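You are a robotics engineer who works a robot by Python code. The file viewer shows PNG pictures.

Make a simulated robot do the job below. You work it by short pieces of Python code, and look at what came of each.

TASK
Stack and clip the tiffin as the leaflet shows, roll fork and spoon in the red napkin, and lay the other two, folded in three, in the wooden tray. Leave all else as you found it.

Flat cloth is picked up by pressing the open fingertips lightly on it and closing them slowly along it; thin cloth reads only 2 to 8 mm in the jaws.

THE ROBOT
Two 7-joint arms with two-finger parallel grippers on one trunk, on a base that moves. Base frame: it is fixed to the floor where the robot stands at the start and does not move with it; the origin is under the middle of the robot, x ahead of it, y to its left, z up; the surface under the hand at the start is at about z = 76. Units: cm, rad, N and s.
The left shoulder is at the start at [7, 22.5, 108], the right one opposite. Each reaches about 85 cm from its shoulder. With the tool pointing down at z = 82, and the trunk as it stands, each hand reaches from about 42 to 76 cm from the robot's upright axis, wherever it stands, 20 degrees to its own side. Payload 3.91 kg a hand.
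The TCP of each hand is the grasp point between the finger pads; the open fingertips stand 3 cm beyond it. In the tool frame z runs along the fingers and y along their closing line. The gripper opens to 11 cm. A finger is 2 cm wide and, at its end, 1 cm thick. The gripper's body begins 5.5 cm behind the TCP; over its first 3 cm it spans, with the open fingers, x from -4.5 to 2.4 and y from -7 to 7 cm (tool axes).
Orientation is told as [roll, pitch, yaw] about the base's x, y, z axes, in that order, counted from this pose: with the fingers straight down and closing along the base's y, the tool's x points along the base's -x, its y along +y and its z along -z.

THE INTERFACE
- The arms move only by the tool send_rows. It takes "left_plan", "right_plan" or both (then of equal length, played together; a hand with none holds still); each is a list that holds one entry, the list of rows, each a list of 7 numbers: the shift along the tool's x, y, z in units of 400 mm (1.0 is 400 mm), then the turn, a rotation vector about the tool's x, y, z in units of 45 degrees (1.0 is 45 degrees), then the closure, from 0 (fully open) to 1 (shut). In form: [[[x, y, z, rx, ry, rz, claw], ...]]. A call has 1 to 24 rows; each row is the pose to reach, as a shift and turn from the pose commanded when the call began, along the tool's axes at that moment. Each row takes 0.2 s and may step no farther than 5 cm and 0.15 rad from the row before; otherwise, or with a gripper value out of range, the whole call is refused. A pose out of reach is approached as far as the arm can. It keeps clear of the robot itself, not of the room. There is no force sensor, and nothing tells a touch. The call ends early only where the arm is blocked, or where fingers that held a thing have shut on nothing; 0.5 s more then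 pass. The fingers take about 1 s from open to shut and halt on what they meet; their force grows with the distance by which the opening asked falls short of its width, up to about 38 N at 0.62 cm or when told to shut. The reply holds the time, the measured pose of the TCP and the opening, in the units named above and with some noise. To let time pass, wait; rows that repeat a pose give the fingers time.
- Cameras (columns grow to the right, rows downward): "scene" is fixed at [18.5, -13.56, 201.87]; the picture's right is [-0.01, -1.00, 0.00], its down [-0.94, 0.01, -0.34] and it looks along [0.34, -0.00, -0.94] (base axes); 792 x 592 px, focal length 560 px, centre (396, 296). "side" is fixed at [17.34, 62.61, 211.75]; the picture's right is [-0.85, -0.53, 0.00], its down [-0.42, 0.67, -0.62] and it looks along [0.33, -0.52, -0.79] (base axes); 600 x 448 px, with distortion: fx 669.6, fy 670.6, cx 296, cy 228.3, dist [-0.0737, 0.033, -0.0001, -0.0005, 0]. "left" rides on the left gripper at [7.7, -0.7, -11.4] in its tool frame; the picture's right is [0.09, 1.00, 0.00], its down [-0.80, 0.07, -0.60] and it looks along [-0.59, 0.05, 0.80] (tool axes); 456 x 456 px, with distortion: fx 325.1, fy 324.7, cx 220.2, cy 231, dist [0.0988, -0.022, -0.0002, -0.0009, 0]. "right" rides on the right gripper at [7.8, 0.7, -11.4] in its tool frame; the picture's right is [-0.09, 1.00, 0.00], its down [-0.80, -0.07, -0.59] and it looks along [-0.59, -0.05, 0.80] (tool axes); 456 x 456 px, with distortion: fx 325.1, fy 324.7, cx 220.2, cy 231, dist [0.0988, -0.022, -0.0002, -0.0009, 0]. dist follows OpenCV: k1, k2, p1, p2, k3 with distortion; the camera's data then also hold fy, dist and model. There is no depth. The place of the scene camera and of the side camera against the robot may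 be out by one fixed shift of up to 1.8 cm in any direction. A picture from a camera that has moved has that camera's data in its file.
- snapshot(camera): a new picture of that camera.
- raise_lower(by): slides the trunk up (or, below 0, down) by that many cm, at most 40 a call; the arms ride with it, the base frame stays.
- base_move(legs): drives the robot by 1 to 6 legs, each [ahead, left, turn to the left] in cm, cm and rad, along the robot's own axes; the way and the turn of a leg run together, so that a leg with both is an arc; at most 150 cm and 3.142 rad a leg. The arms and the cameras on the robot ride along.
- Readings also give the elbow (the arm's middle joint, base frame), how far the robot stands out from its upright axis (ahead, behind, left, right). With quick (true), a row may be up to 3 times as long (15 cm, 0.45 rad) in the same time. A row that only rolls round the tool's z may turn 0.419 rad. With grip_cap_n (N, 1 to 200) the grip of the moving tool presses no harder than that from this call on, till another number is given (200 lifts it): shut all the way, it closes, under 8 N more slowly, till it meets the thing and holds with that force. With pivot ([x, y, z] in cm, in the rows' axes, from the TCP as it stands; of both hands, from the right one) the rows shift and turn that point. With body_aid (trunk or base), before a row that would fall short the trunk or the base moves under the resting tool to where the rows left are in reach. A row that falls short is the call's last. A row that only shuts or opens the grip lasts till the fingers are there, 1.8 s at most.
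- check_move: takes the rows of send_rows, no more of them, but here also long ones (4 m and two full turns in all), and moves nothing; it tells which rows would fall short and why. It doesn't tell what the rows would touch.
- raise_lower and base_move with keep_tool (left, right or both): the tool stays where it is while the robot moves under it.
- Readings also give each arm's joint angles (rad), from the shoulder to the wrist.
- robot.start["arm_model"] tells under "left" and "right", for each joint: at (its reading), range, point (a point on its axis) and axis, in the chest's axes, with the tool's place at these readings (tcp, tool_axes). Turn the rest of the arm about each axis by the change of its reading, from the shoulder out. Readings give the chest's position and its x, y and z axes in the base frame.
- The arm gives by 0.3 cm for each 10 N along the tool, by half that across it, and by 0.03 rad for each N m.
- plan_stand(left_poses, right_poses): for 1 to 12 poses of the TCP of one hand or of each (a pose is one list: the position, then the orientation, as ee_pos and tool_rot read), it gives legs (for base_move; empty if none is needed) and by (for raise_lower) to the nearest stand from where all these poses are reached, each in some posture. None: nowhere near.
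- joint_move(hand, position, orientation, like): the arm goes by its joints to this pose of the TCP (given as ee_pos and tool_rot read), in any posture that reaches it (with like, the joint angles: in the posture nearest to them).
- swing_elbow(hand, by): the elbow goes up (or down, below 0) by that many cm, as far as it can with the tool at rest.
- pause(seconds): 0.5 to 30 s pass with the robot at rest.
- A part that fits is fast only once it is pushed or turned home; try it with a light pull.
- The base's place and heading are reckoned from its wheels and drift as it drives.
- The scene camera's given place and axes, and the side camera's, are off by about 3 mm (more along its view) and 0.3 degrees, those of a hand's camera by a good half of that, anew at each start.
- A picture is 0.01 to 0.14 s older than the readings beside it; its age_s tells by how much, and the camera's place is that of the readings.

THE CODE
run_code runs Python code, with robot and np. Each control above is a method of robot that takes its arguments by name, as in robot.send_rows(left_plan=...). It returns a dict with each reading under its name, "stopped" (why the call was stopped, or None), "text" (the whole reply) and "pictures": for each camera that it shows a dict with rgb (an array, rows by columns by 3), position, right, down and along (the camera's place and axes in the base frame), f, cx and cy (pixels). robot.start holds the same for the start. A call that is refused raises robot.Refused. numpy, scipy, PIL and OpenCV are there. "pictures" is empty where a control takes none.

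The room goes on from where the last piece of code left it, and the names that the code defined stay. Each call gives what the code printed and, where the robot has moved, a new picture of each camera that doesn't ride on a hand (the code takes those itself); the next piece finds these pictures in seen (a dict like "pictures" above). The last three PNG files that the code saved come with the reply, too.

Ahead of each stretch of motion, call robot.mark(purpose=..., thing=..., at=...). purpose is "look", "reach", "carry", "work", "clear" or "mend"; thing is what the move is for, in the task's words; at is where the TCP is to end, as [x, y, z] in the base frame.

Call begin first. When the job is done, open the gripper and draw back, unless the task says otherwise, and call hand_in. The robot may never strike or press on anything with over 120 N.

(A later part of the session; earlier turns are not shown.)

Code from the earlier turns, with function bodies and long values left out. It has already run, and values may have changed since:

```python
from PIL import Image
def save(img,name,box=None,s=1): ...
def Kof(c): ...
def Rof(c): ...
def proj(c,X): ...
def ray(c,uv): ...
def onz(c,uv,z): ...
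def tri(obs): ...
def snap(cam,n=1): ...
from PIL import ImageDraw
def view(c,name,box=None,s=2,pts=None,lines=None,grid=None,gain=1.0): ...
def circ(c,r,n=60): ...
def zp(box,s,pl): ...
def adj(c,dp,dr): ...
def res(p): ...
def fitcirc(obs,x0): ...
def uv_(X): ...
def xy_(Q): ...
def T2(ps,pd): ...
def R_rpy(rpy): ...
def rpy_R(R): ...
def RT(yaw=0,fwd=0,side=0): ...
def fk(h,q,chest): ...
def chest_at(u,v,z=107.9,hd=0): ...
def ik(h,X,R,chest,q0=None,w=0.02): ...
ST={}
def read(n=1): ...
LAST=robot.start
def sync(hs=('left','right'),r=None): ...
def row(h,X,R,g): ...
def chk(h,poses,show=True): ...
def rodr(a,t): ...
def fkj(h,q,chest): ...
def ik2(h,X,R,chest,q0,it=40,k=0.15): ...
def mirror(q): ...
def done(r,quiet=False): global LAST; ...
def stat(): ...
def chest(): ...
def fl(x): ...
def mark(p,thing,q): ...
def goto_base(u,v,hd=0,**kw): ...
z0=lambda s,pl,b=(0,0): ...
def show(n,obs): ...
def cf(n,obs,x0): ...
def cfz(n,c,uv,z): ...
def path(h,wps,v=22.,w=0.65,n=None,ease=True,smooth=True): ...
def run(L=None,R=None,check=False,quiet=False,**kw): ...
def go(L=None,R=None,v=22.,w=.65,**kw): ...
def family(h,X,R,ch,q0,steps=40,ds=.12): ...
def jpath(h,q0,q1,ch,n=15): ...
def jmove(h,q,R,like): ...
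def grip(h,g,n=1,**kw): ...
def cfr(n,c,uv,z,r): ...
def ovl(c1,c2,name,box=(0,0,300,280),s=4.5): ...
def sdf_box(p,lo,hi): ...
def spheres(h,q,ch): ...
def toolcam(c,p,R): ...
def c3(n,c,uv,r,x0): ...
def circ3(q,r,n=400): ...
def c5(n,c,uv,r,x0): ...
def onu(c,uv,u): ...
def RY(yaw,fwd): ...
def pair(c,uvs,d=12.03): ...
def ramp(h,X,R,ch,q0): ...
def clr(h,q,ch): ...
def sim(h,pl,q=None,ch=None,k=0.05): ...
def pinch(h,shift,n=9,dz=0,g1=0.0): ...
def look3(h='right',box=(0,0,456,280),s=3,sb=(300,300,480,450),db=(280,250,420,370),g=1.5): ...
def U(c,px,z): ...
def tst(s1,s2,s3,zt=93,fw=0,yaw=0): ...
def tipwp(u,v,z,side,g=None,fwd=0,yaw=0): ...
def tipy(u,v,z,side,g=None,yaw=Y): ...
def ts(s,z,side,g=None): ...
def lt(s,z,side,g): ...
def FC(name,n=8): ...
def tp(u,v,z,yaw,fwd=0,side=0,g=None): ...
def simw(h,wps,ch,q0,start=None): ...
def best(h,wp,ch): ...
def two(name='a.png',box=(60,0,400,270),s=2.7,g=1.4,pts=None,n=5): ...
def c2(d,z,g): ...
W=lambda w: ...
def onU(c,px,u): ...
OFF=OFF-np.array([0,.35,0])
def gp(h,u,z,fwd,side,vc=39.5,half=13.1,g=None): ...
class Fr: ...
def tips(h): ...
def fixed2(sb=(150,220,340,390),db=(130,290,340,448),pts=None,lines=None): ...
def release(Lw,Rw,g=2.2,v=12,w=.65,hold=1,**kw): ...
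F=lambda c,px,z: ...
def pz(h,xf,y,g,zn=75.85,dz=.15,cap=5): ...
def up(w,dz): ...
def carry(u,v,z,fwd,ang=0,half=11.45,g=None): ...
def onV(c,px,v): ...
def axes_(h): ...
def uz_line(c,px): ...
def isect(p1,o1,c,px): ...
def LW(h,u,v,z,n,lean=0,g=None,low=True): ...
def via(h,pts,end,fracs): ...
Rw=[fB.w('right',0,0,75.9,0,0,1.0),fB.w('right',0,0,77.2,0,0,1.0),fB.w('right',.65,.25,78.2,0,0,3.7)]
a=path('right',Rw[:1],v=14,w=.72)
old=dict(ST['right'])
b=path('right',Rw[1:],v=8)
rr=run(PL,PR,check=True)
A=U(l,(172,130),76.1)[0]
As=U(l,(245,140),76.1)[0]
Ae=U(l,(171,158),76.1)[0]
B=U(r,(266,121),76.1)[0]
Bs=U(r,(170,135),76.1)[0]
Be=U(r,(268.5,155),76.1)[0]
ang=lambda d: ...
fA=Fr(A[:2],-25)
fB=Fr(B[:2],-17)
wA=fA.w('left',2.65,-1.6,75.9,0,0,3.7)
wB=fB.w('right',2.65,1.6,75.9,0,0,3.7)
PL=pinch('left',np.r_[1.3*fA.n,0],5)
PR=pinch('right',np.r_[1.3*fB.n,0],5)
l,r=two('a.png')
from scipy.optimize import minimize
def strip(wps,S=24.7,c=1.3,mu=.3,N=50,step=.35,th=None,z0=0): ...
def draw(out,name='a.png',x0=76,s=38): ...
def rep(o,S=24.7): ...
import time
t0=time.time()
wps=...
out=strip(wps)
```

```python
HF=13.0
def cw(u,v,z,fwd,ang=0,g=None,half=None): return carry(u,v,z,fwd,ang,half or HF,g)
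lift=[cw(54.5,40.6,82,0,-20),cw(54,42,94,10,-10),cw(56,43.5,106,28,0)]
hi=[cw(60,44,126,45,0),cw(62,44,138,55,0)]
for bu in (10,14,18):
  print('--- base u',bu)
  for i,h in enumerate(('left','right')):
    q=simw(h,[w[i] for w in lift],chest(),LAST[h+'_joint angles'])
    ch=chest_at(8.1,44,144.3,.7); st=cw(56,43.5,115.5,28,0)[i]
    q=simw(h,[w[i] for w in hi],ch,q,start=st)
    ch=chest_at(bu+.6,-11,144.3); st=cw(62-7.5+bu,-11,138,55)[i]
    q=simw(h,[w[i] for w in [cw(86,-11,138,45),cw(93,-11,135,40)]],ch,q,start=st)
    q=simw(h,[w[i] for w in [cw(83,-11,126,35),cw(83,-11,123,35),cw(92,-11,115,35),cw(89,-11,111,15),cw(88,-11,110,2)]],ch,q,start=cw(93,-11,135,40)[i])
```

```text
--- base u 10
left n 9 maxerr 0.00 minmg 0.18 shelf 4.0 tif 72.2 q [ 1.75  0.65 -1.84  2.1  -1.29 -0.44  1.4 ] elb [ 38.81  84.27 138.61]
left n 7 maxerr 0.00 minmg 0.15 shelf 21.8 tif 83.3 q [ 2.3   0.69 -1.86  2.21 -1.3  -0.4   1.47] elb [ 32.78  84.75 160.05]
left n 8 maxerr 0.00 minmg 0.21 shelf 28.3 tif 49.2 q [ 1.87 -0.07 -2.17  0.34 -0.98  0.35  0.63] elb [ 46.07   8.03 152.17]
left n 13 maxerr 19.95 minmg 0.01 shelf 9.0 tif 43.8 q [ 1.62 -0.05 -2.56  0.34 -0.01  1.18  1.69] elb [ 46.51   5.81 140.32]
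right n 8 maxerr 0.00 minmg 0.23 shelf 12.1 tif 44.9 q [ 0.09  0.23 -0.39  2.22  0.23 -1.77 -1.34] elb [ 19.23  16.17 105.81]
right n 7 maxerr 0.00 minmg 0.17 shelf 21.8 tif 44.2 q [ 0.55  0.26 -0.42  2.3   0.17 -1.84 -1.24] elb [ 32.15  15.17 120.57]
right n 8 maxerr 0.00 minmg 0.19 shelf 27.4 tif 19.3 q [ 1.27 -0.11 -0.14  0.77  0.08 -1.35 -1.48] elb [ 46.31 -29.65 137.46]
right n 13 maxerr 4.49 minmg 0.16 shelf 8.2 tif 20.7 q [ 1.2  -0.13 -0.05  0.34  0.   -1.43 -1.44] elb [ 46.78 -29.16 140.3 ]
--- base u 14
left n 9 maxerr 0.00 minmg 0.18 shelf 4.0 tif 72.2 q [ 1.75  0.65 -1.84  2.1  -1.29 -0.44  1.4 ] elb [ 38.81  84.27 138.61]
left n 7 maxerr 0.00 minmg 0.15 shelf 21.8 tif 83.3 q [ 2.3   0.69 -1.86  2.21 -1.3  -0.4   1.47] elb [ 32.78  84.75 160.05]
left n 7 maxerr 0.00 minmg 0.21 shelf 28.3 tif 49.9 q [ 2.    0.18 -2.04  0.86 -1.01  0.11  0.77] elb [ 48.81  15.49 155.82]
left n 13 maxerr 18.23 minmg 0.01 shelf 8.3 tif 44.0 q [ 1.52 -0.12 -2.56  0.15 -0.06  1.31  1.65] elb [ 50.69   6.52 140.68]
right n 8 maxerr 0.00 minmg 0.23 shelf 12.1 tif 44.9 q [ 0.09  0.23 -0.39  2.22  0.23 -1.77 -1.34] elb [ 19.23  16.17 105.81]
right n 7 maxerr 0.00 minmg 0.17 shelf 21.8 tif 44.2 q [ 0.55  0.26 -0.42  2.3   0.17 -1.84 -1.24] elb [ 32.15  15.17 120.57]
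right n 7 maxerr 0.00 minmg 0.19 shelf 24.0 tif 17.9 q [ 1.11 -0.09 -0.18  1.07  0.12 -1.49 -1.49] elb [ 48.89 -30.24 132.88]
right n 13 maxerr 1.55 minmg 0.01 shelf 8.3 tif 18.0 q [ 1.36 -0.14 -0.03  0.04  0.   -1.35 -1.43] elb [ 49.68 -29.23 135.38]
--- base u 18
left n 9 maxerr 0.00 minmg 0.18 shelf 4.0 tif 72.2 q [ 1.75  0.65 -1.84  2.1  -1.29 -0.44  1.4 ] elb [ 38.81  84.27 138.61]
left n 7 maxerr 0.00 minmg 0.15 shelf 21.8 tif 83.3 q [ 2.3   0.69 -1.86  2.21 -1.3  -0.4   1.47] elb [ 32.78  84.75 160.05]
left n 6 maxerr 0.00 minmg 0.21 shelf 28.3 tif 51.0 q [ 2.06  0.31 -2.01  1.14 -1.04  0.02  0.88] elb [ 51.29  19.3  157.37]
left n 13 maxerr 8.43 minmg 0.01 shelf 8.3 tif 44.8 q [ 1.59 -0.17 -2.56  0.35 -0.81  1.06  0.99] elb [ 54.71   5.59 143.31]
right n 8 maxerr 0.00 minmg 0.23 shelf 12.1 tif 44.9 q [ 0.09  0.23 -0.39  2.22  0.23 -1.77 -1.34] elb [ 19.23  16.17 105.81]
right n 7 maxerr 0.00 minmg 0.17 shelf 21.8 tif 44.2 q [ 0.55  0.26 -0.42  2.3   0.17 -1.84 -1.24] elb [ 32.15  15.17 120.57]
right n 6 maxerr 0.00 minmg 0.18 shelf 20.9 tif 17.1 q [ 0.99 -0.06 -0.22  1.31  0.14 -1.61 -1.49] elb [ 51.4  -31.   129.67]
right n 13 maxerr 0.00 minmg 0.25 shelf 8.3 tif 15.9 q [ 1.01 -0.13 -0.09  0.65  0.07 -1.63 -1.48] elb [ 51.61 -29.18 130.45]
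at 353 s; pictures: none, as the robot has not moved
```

```python
zz=[cw(83,-11,126,35),cw(83,-11,123,35),cw(92,-11,115,35),cw(89,-11,111,15),cw(88,-11,110,2)]
for bu,cz in [(21,144.3),(24,144.3),(27,144.3)]:
  print('--- base u',bu,cz)
  for i,(h,q0) in enumerate((('left',[2.3,.69,-1.86,2.21,-1.3,-.4,1.47]),('left',[.55,.26,-.42,2.3,-.17,-1.84,1.24]),('right',[.55,.26,-.42,2.3,.17,-1.84,-1.24]))):
    i=0 if h=='left' else 1
    ch=chest_at(bu+.6,-11,cz); st=cw(62-7.5+bu,-11,140,55)[i]
    q0,e,m,_=ik2(h,xy_(st[0]),st[1],ch,np.array(q0),it=40,k=.05)
    q=simw(h,[w[i] for w in [cw(86,-11,139,45),cw(93,-11,135,40)]],ch,q0,start=st)
    q=simw(h,[w[i] for w in zz],ch,q,start=cw(93,-11,135,40)[i])
```

```text
--- base u 21 144.3
left n 6 maxerr 0.00 minmg 0.26 shelf 28.3 tif 53.2 q [ 2.15  0.37 -2.07  1.33 -1.02  0.02  0.99] elb [ 52.72  20.96 159.2 ]
left n 13 maxerr 0.00 minmg 0.24 shelf 8.3 tif 45.7 q [ 1.61 -0.07 -2.33  0.48 -1.18  0.66  0.67] elb [ 58.17   8.32 144.31]
left n 6 maxerr 0.00 minmg 0.10 shelf 18.7 tif 37.4 q [ 0.92 -0.07 -0.13  1.44 -0.34 -1.69 -1.09] elb [ 53.41   9.38 127.93]
left n 13 maxerr 0.00 minmg 0.19 shelf 8.3 tif 37.9 q [ 0.87 -0.12 -0.03  0.89 -0.33 -1.75 -1.14] elb [ 52.42   8.08 126.71]
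right n 6 maxerr 0.00 minmg 0.12 shelf 18.6 tif 17.9 q [ 0.92 -0.04 -0.25  1.46  0.17 -1.68 -1.49] elb [ 53.28 -31.67 127.76]
right n 13 maxerr 0.00 minmg 0.19 shelf 8.3 tif 14.6 q [ 0.85 -0.12 -0.14  0.92  0.13 -1.75 -1.52] elb [ 52.09 -29.51 126.42]
--- base u 24 144.3
left n 5 maxerr 0.00 minmg 0.26 shelf 28.3 tif 54.3 q [ 2.2   0.43 -2.07  1.48 -1.04 -0.02  1.06] elb [ 54.5   22.69 159.95]
left n 13 maxerr 0.00 minmg 0.30 shelf 8.3 tif 45.7 q [ 1.7   0.12 -2.18  0.85 -1.16  0.46  0.8 ] elb [ 61.17  13.63 147.07]
left n 5 maxerr 0.00 minmg 0.09 shelf 16.5 tif 37.4 q [ 0.85 -0.08 -0.13  1.58 -0.34 -1.76 -1.1 ] elb [ 55.11   8.99 126.13]
left n 13 maxerr 0.00 minmg 0.13 shelf 8.3 tif 37.3 q [ 0.74 -0.13 -0.04  1.11 -0.29 -1.83 -1.17] elb [ 52.87   7.7  123.73]
right n 5 maxerr 0.00 minmg 0.11 shelf 16.4 tif 18.1 q [ 0.85 -0.01 -0.27  1.6   0.18 -1.75 -1.48] elb [ 55.17 -32.42 126.15]
right n 13 maxerr 0.00 minmg 0.14 shelf 8.3 tif 13.6 q [ 0.73 -0.1  -0.17  1.12  0.16 -1.83 -1.53] elb [ 52.76 -30.01 123.61]
--- base u 27 144.3
left n 5 maxerr 0.00 minmg 0.25 shelf 28.3 tif 55.2 q [ 2.24  0.48 -2.06  1.62 -1.07 -0.04  1.13] elb [ 56.26  24.13 160.64]
left n 13 maxerr 0.00 minmg 0.33 shelf 8.3 tif 45.7 q [ 1.75  0.23 -2.15  1.09 -1.14  0.37  0.9 ] elb [ 63.62  16.83 148.52]
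left n 5 maxerr 0.00 minmg 0.04 shelf 14.3 tif 37.3 q [ 0.78 -0.09 -0.14  1.71 -0.32 -1.82 -1.12] elb [ 56.79   8.75 124.55]
left n 13 maxerr 0.00 minmg 0.08 shelf 8.3 tif 37.0 q [ 0.63 -0.13 -0.07  1.28 -0.23 -1.9  -1.22] elb [ 53.39   7.58 121.43]
right n 5 maxerr 0.00 minmg 0.05 shelf 14.2 tif 18.5 q [ 0.79  0.02 -0.3   1.72  0.19 -1.82 -1.46] elb [ 57.07 -33.2  124.78]
right n 13 maxerr 0.00 minmg 0.09 shelf 8.3 tif 12.9 q [ 0.63 -0.08 -0.21  1.29  0.18 -1.89 -1.52] elb [ 53.5  -30.61 121.42]
at 353 s; pictures: none, as the robot has not moved
```

```python
lift=[cw(54.5,40.6,82,0,-20,half=12.9),cw(54,42,94,10,-10),cw(56,43.5,106,28,0)]
rr=go([w[0] for w in lift],[w[1] for w in lift],check=True)
if 'every row is in reach' in rr['text']:
    mark('carry','cream napkin',lift[-1][0][0])
    go([w[0] for w in lift],[w[1] for w in lift],v=18)
    done(robot.raise_lower(by=9.3)); sync()
    l,r=two('a.png',box=(0,0,456,280),s=2.1); sc,sd=fixed2((130,170,330,340),(100,240,300,420))
```

```text
9 rows: every row is in reach
left uv [ 54.55  56.57 108.52] z [ 0.47 -0.   -0.88] x [0. 1. 0.] open 0.19 q [ 1.76  0.66 -1.85  2.12 -1.28 -0.44  1.41] elb [ 38.61  84.29 139.  ]
right uv [ 54.53  30.48 108.64] z [ 0.47 -0.   -0.88] x [-0. -1.  0.] open 0.19 q [ 0.08  0.23 -0.39  2.23  0.2  -1.77 -1.31] elb [ 18.97  15.87 105.8 ]
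base [ 7.49 44.22] hd 0.7 chest z 134.86 t 355.8
 err left [-0.04  0.07 -0.13] [ 0.    0.21 -0.16]
 err right [-0.06 -0.02 -0.01] [-0.   -0.02 -0.03]
left uv [ 54.64  56.49 117.75] z [ 0.47 -0.   -0.88] x [0. 1. 0.] open 0.19 q [ 1.76  0.66 -1.85  2.11 -1.28 -0.44  1.41] elb [ 38.64  84.19 148.2 ]
right uv [ 54.58  30.52 117.8 ] z [ 0.47 -0.   -0.88] x [-0. -1.  0.] open 0.19 q [ 0.08  0.24 -0.39  2.23  0.21 -1.77 -1.31] elb [ 19.    15.78 115.1 ]
base [ 7.49 44.22] hd 0.7 chest z 144.15 t 357.9
at 359 s; pictures: scene, side, a.png, b.png, c.png
```

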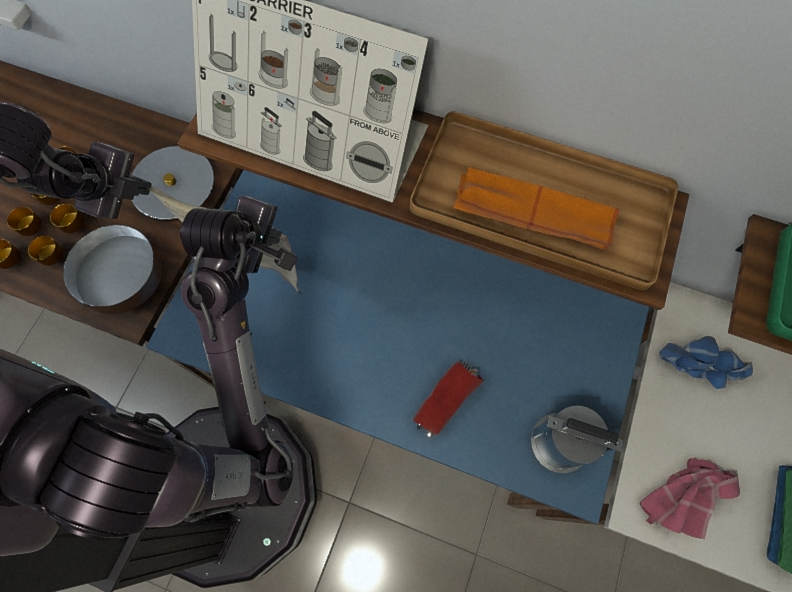

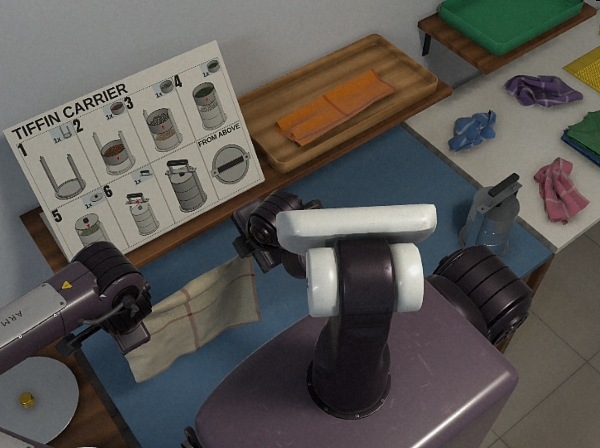

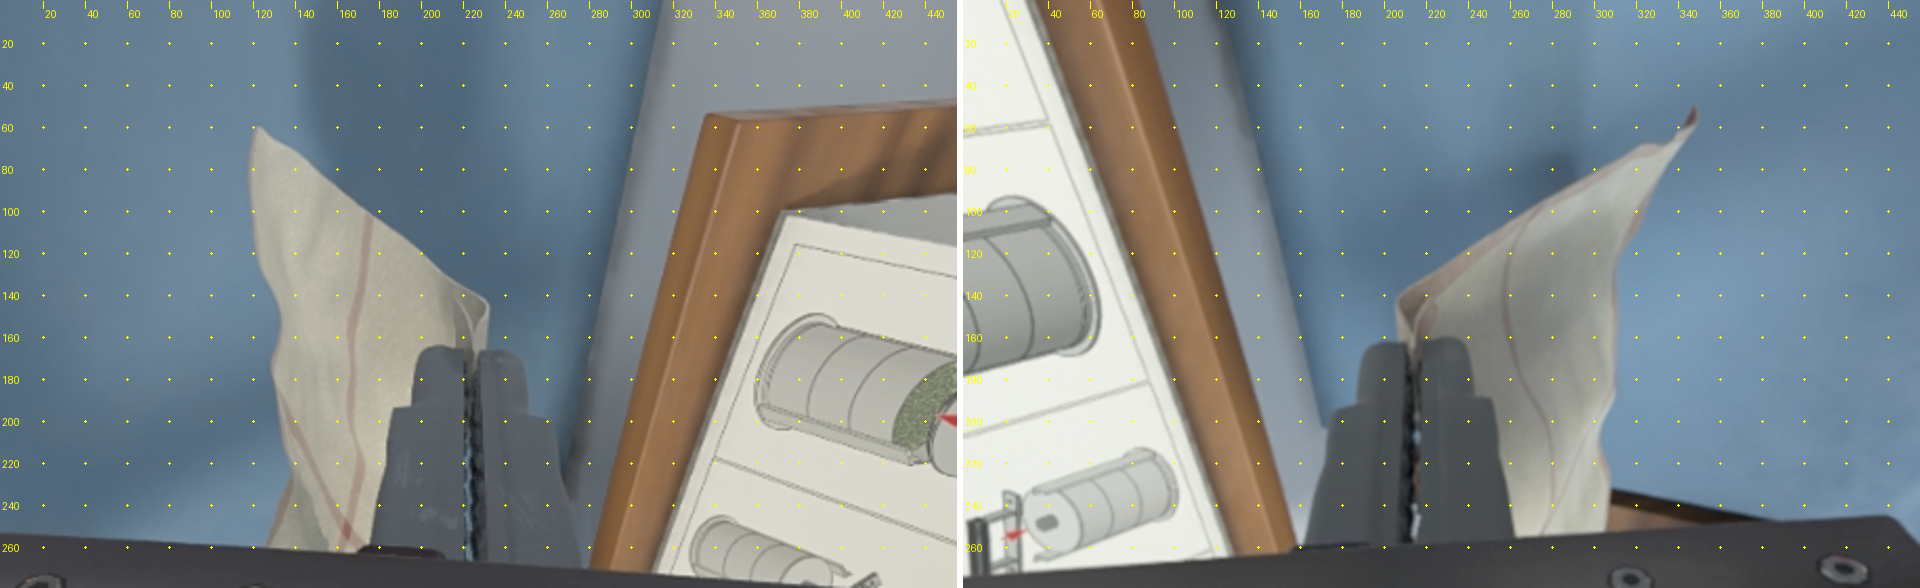

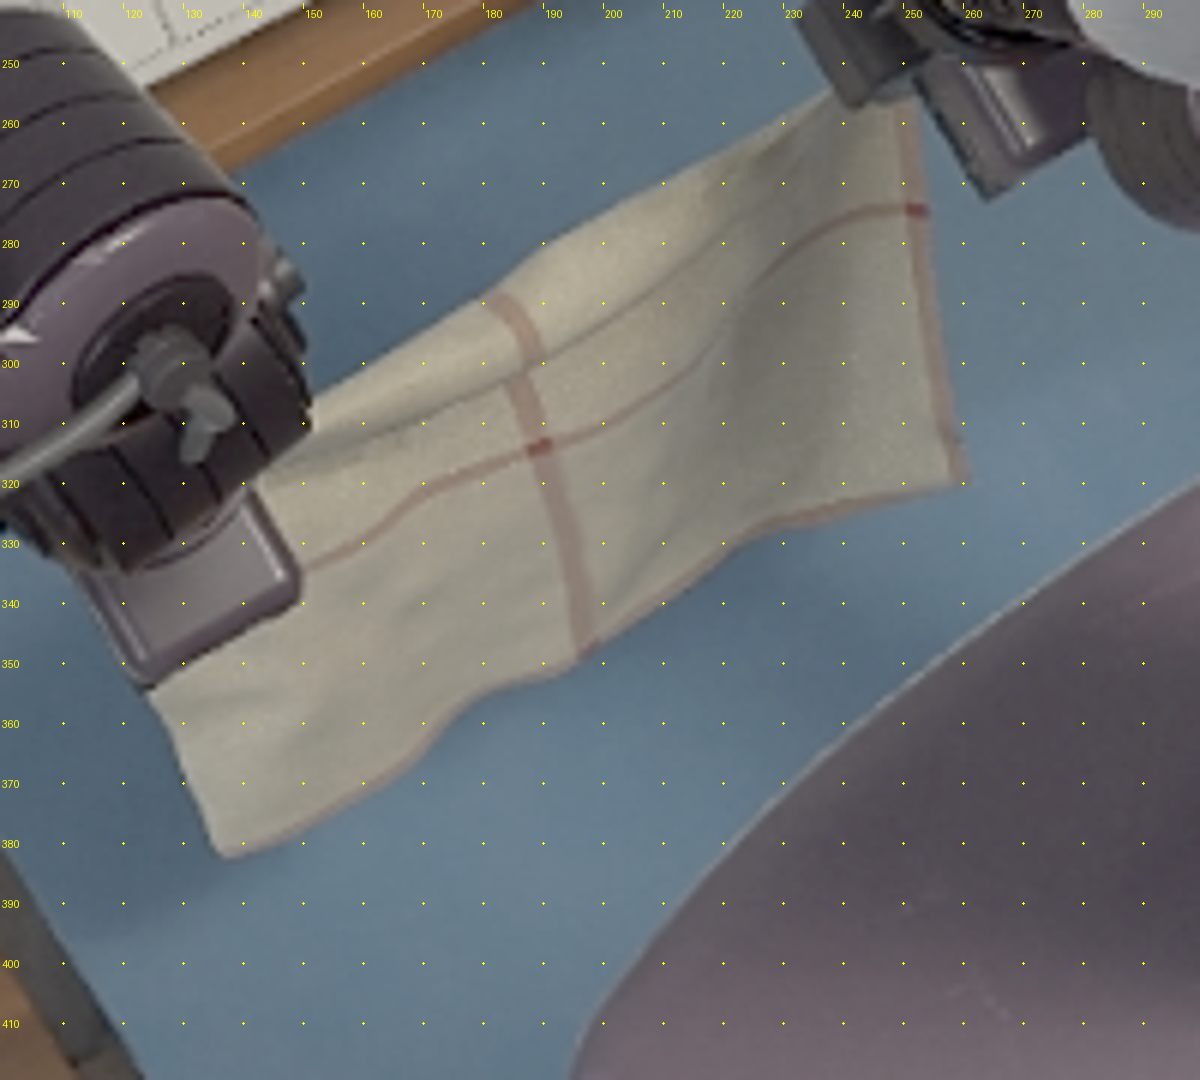

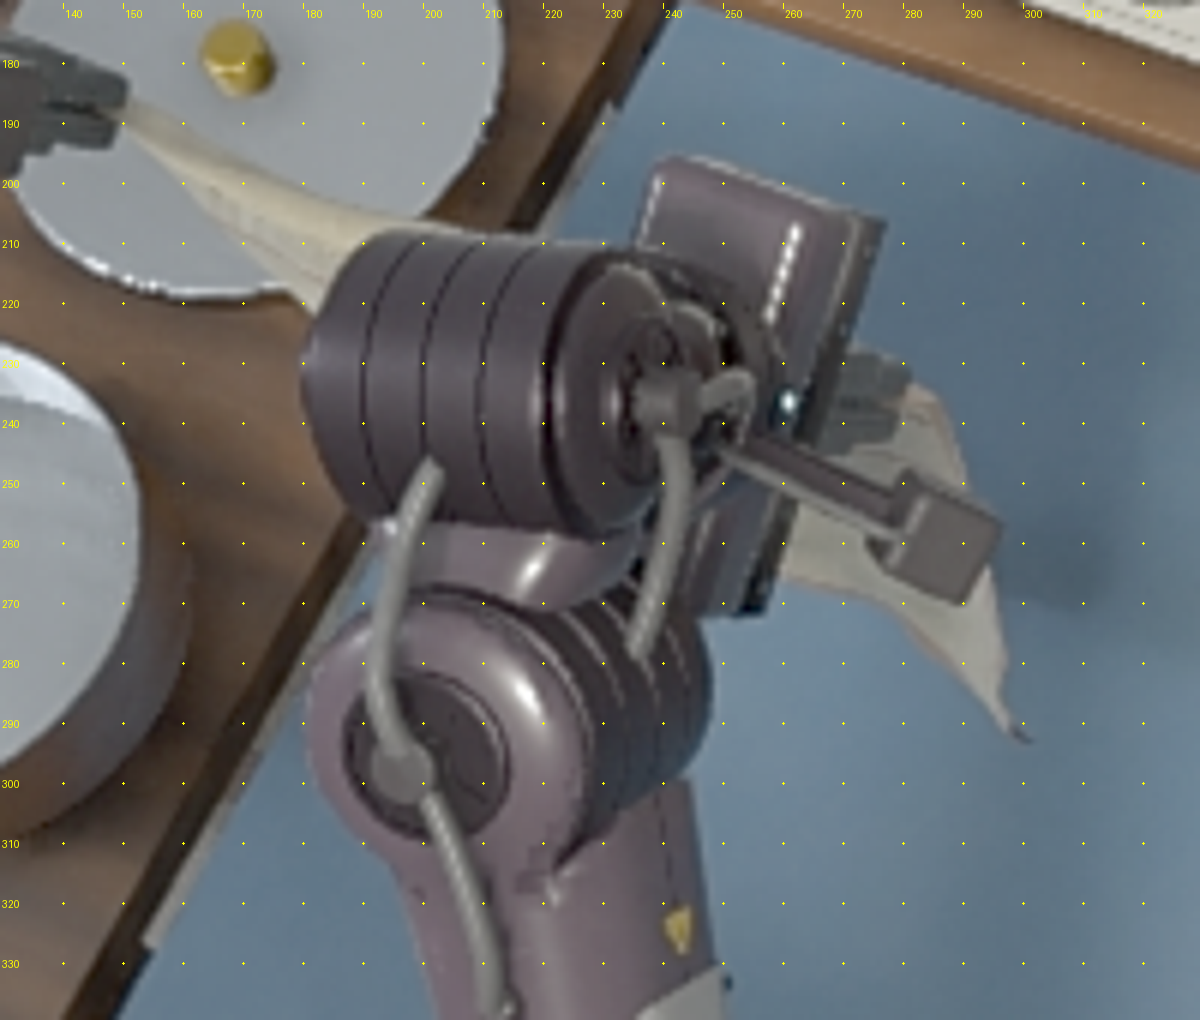

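```python
print(tips('left'),tips('right'))
for nm,obs in [('BL',[(l,(122,59)),(sd,(136.5,382))]),('BR',[(r,(348,50)),(sd,(261.5,320)),(sc,(301.5,293))]),('stripe end',[(l,(136,200)),(sd,(197,349))]),('stripe end2',[(r,(302,207)),(sd,(197,349))]),('centre',[(l,(165,251)),(sd,(189.5,314))]),('R stripe',[(r,(273,99)),(sd,(253,274.5))])]:
    X,e=tri(obs); print(nm,uv_(X).round(1),e)
view(l,'a.png',(100,40,280,270),6,gain=1.3,grid=20); view(r,'b.png',(180,40,360,270),6,gain=1.3,grid=20)
```

```text
[ 56.04  56.48 115.1 ] [ 55.99  30.52 115.15]
BL [57.7 57.5 91. ] [array([-0.4, -0.9]), array([ 0.2, -0.3])]
BR [55.1 29.5 89.9] [array([2.5, 4. ]), array([-0.2, -0.3]), array([ 1.9, -0.3])]
stripe end [56.1 44.2 94.4] [array([-8.7, -4.7]), array([-0.4, -5.5])]
stripe end2 [56.5 44.8 93.5] [array([ 8.5, -2.3]), array([-3.8, -3.5])]
centre [ 56.6  44.  105. ] [array([-1.1, -0.4]), array([-0.1, -0.6])]
R stripe [ 57.1  29.5 104.6] [array([ 2.8, -1.1]), array([-0.8, -0.7])]
at 359 s; pictures: a.png, b.png
```

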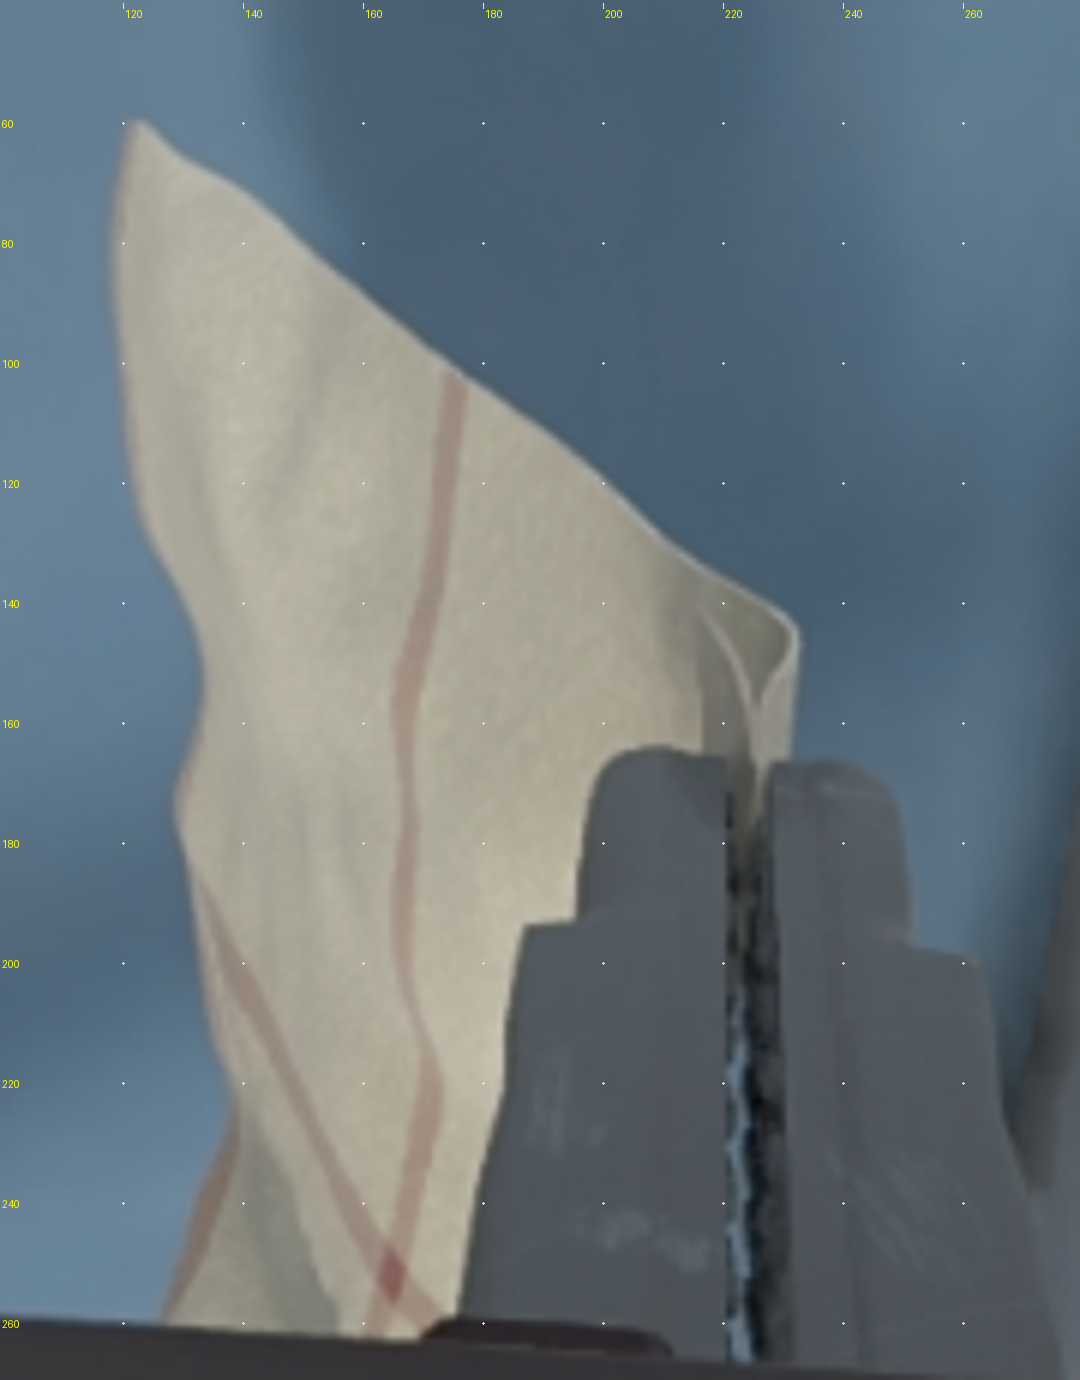

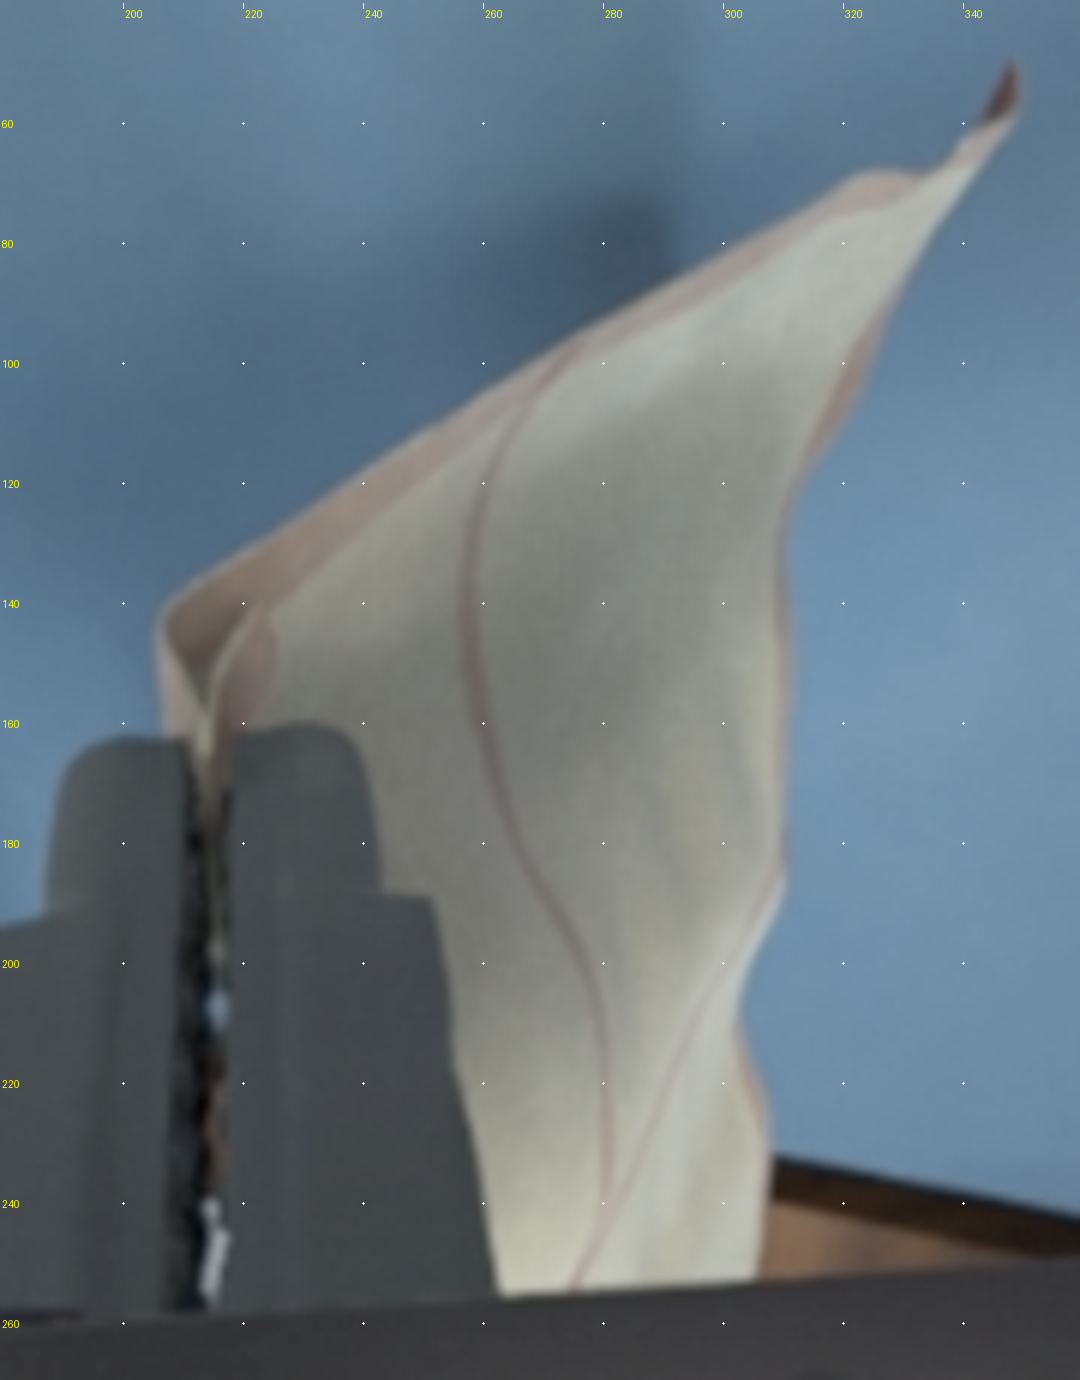

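```python
hi=[cw(60,44,127,42,0),cw(62,44.2,140,52,0)]
rr=go([w[0] for w in hi],[w[1] for w in hi],check=True)
def legs_to(pts):
    b=np.array(LAST['robot x, y, heading']); out=[]
    for u,v in pts:
        p=xy_([u,v,0])[:2]; d=p-b[:2]; c,s=np.cos(b[2]),np.sin(b[2]); out.append(fl([c*d[0]+s*d[1],-s*d[0]+c*d[1],0])); b[:2]=p
    return out
if 'every row is in reach' in rr['text']:
    mark('carry','cream napkin',[76,2,142])
    go([w[0] for w in hi],[w[1] for w in hi],v=18)
    res=done(robot.base_move(legs=legs_to([(13.5,1.5),(23.5,-9.0)]))); sync()
    l,r=two('a.png',box=(0,0,456,280),s=2.1); sc=FC('scene',8); sd=FC('side',8)
```

```text
7 rows: every row is in reach
left uv [ 59.48  57.19 141.85] z [ 0.79  0.   -0.61] x [-0.  1.  0.] open 0.2 q [ 2.45  0.67 -1.93  2.17 -1.26 -0.24  1.47] elb [ 30.47  84.26 162.8 ]
right uv [ 59.52  31.17 141.96] z [ 0.79 -0.   -0.61] x [-0. -1.  0.] open 0.2 q [ 0.65  0.18 -0.38  2.27  0.14 -1.97 -1.28] elb [ 34.33  17.71 121.8 ]
base [ 7.49 44.22] hd 0.7 chest z 144.21 t 361.7
 err left [-0.16 -0.01  0.  ] [ 0.11 -0.31  0.06]
 err right [-0.12 -0.03  0.11] [-0.23 -0.2  -0.14]
left uv [ 75.86   3.22 141.85] z [ 0.79  0.   -0.61] x [0. 1. 0.] open 0.2 q [ 2.45  0.67 -1.93  2.18 -1.26 -0.24  1.47] elb [ 46.72  30.62 162.8 ]
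right uv [ 75.93 -22.85 141.9 ] z [ 0.79 -0.   -0.61] x [-0. -1.  0.] open 0.2 q [ 0.65  0.18 -0.38  2.27  0.14 -1.97 -1.28] elb [ 50.52 -36.06 121.8 ]
base [23.62 -9.32] hd 0.6 chest z 144.21 t 366.5
at 369 s; pictures: scene, side, a.png
```

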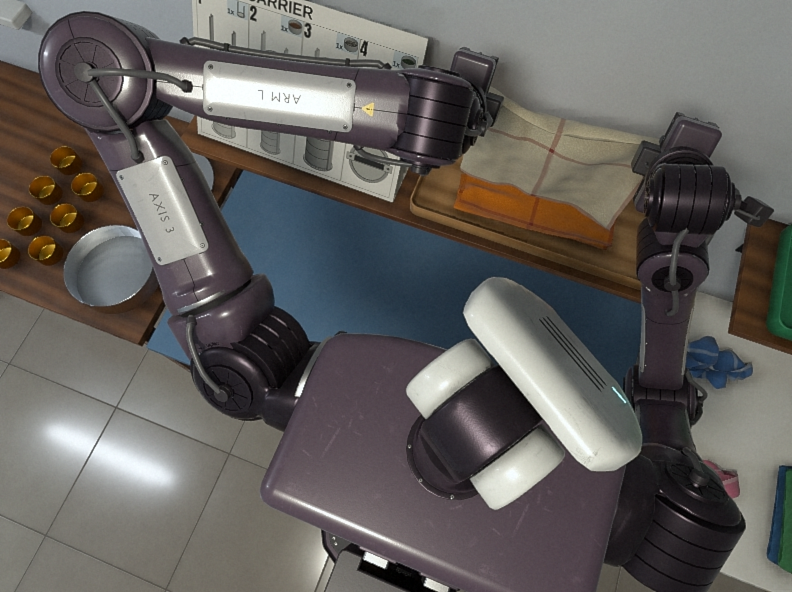

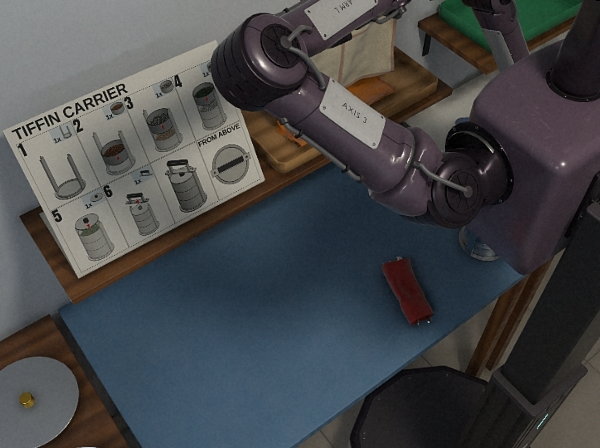

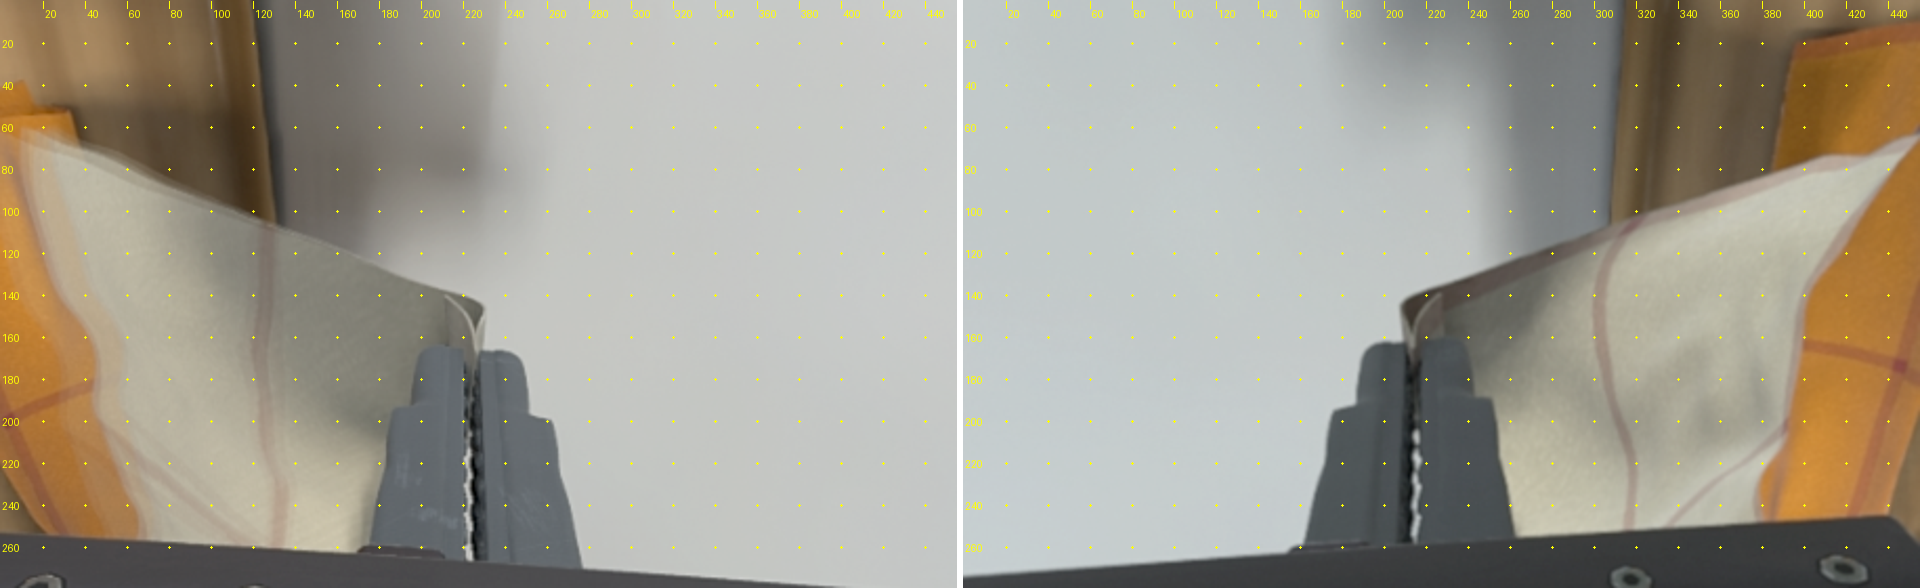

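```python
l=snap('left',5); r=snap('right',5)
print('L far fold',U(l,(33,53),109.8).round(1),'was 85.4,3.0; L bottom corner',U(l,(10,38),109.3).round(1),'was 83.4,4.2')
print('R far',U(r,(395,17),109.9).round(1),'was 87.1,-26.1; stripe cross',U(r,(445,174),110).round(1))
print('rim',U(l,(119,10),112.1).round(1),U(l,(129,100),112.1).round(1),U(r,(312,10),112.1).round(1),U(r,(308,100),112.1).round(1))
view(l,'a.png',(0,0,200,200),6,gain=1.4,grid=20); view(r,'b.png',(256,0,456,200),6,gain=1.4,grid=20)
```

```text
L far fold [[ 85.8   3.4 109.8]] was 85.4,3.0; L bottom corner [[ 84.2   4.7 109.3]] was 83.4,4.2
R far [[ 87.9 -25.8 109.9]] was 87.1,-26.1; stripe cross [[ 78.7 -11.5 110. ]]
rim [[ 95.3   7.6 112.1]] [[ 95.5  -1.9 112.1]] [[ 96.6 -26.9 112.1]] [[ 96.1 -17.3 112.1]]
at 369 s; pictures: a.png, b.png
```

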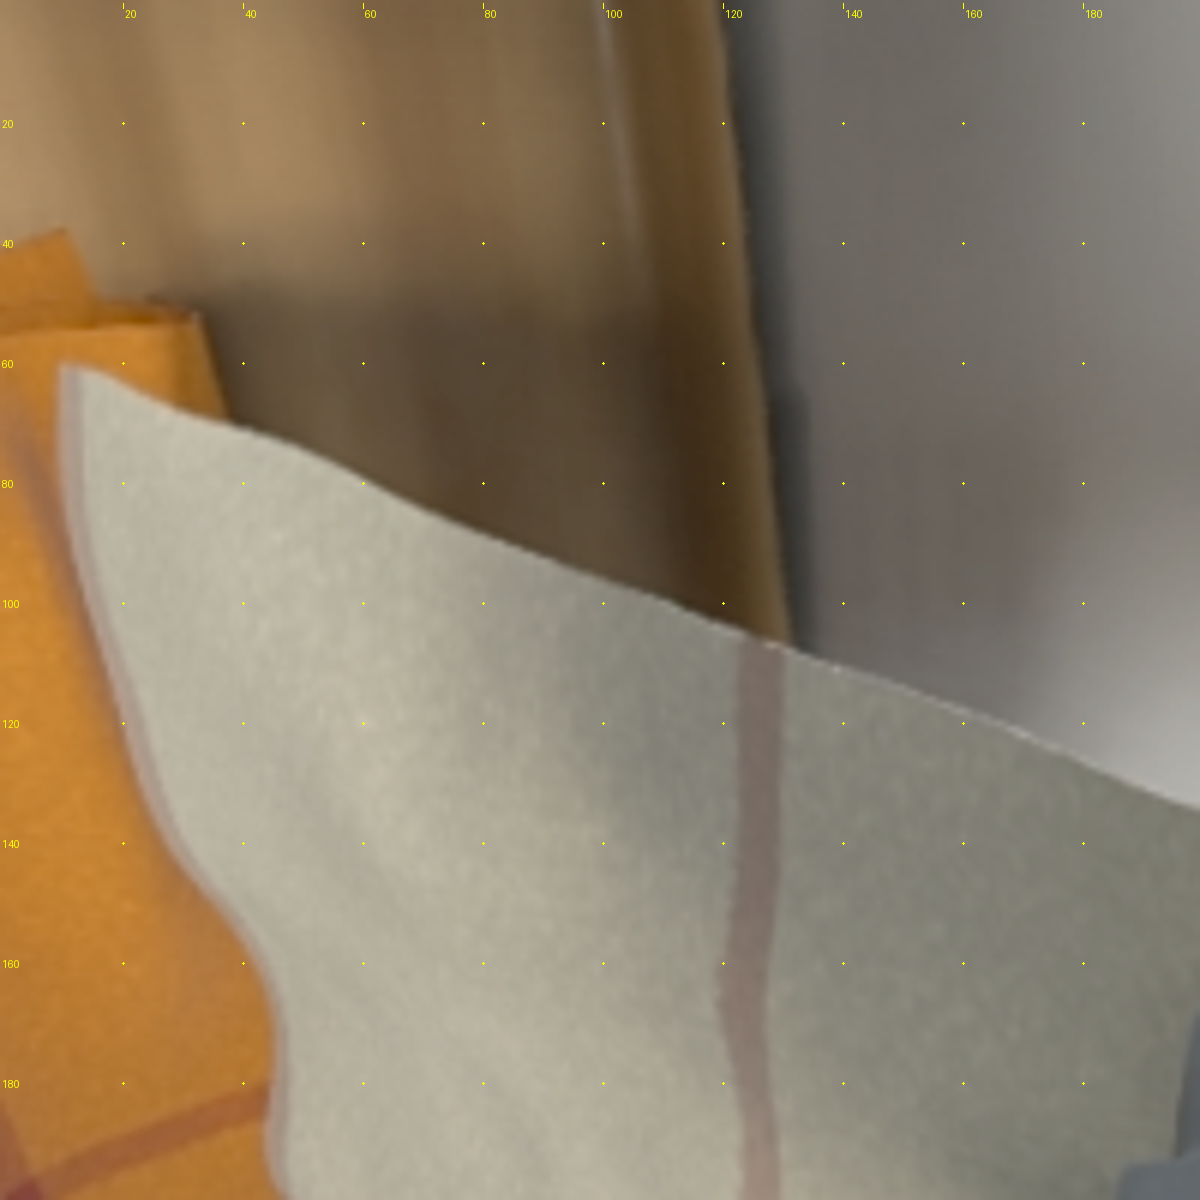

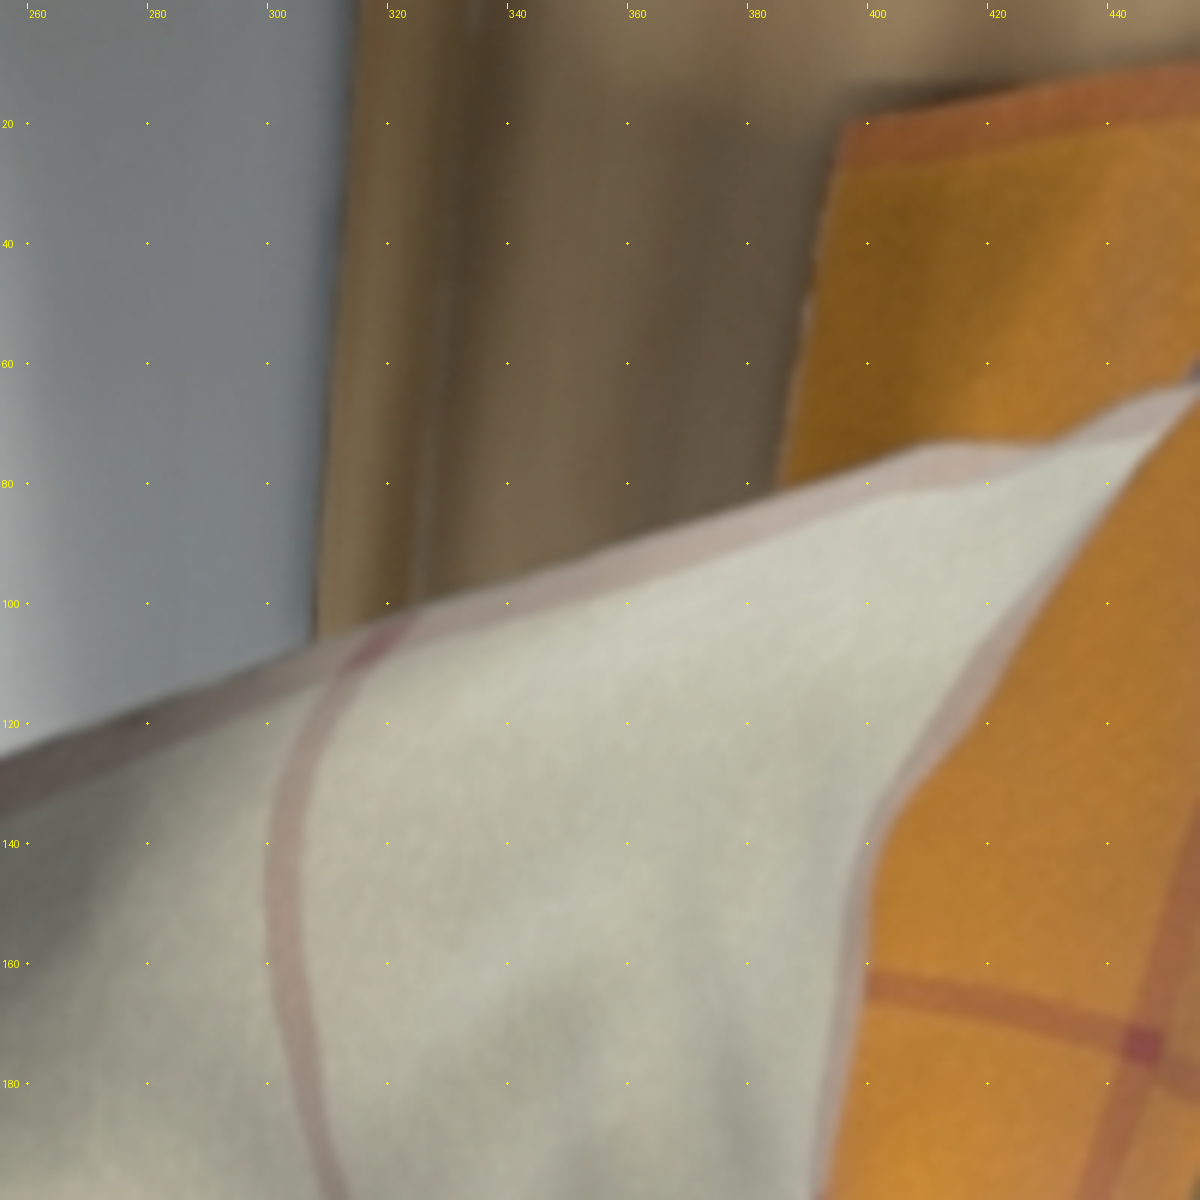

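```python
OFF[:]=[1.2,1.5,0]; V0=-11.0; AN=1.8
ws=[cw(87,V0+.5,138.5,47,1.2),cw(92.8,V0,135.6,42,AN)]
rr=go([w[0] for w in ws],[w[1] for w in ws],check=True)
if 'every row is in reach' in rr['text']:
    mark('carry','cream napkin',ws[-1][0][0])
    go([w[0] for w in ws],[w[1] for w in ws],v=12)
    l,r=two('a.png',box=(0,0,456,280),s=2.1,g=1.6); sc=FC('scene',8); sd=FC('side',8); view(sc,'c.png',(430,20,730,260),5,gain=1.4,grid=10); view(sd,'b.png',(220,0,440,170),6,gain=1.5,grid=10)
```

```text
5 rows: every row is in reach
left uv [ 90.44   2.11 137.78] z [ 0.67  0.02 -0.74] x [-0.03  1.   -0.  ] open 0.2 q [ 2.2   0.4  -2.02  1.5  -1.08 -0.08  1.13] elb [ 53.91  23.64 160.1 ]
right uv [ 91.24 -23.85 137.85] z [ 0.67  0.02 -0.74] x [ 0.03 -1.    0.  ] open 0.2 q [ 0.83 -0.01 -0.2   1.65  0.11 -1.73 -1.5 ] elb [ 54.45 -30.69 125.4 ]
base [23.61 -9.3 ] hd 0.6 chest z 144.2 t 371.4
 err left [ 0.05  0.18 -0.05] [-0.11 -0.12 -0.13]
 err right [0.04 0.2  0.02] [ 0.01 -0.28 -0.16]
at 373 s; pictures: scene, side, a.png, c.png, b.png
```

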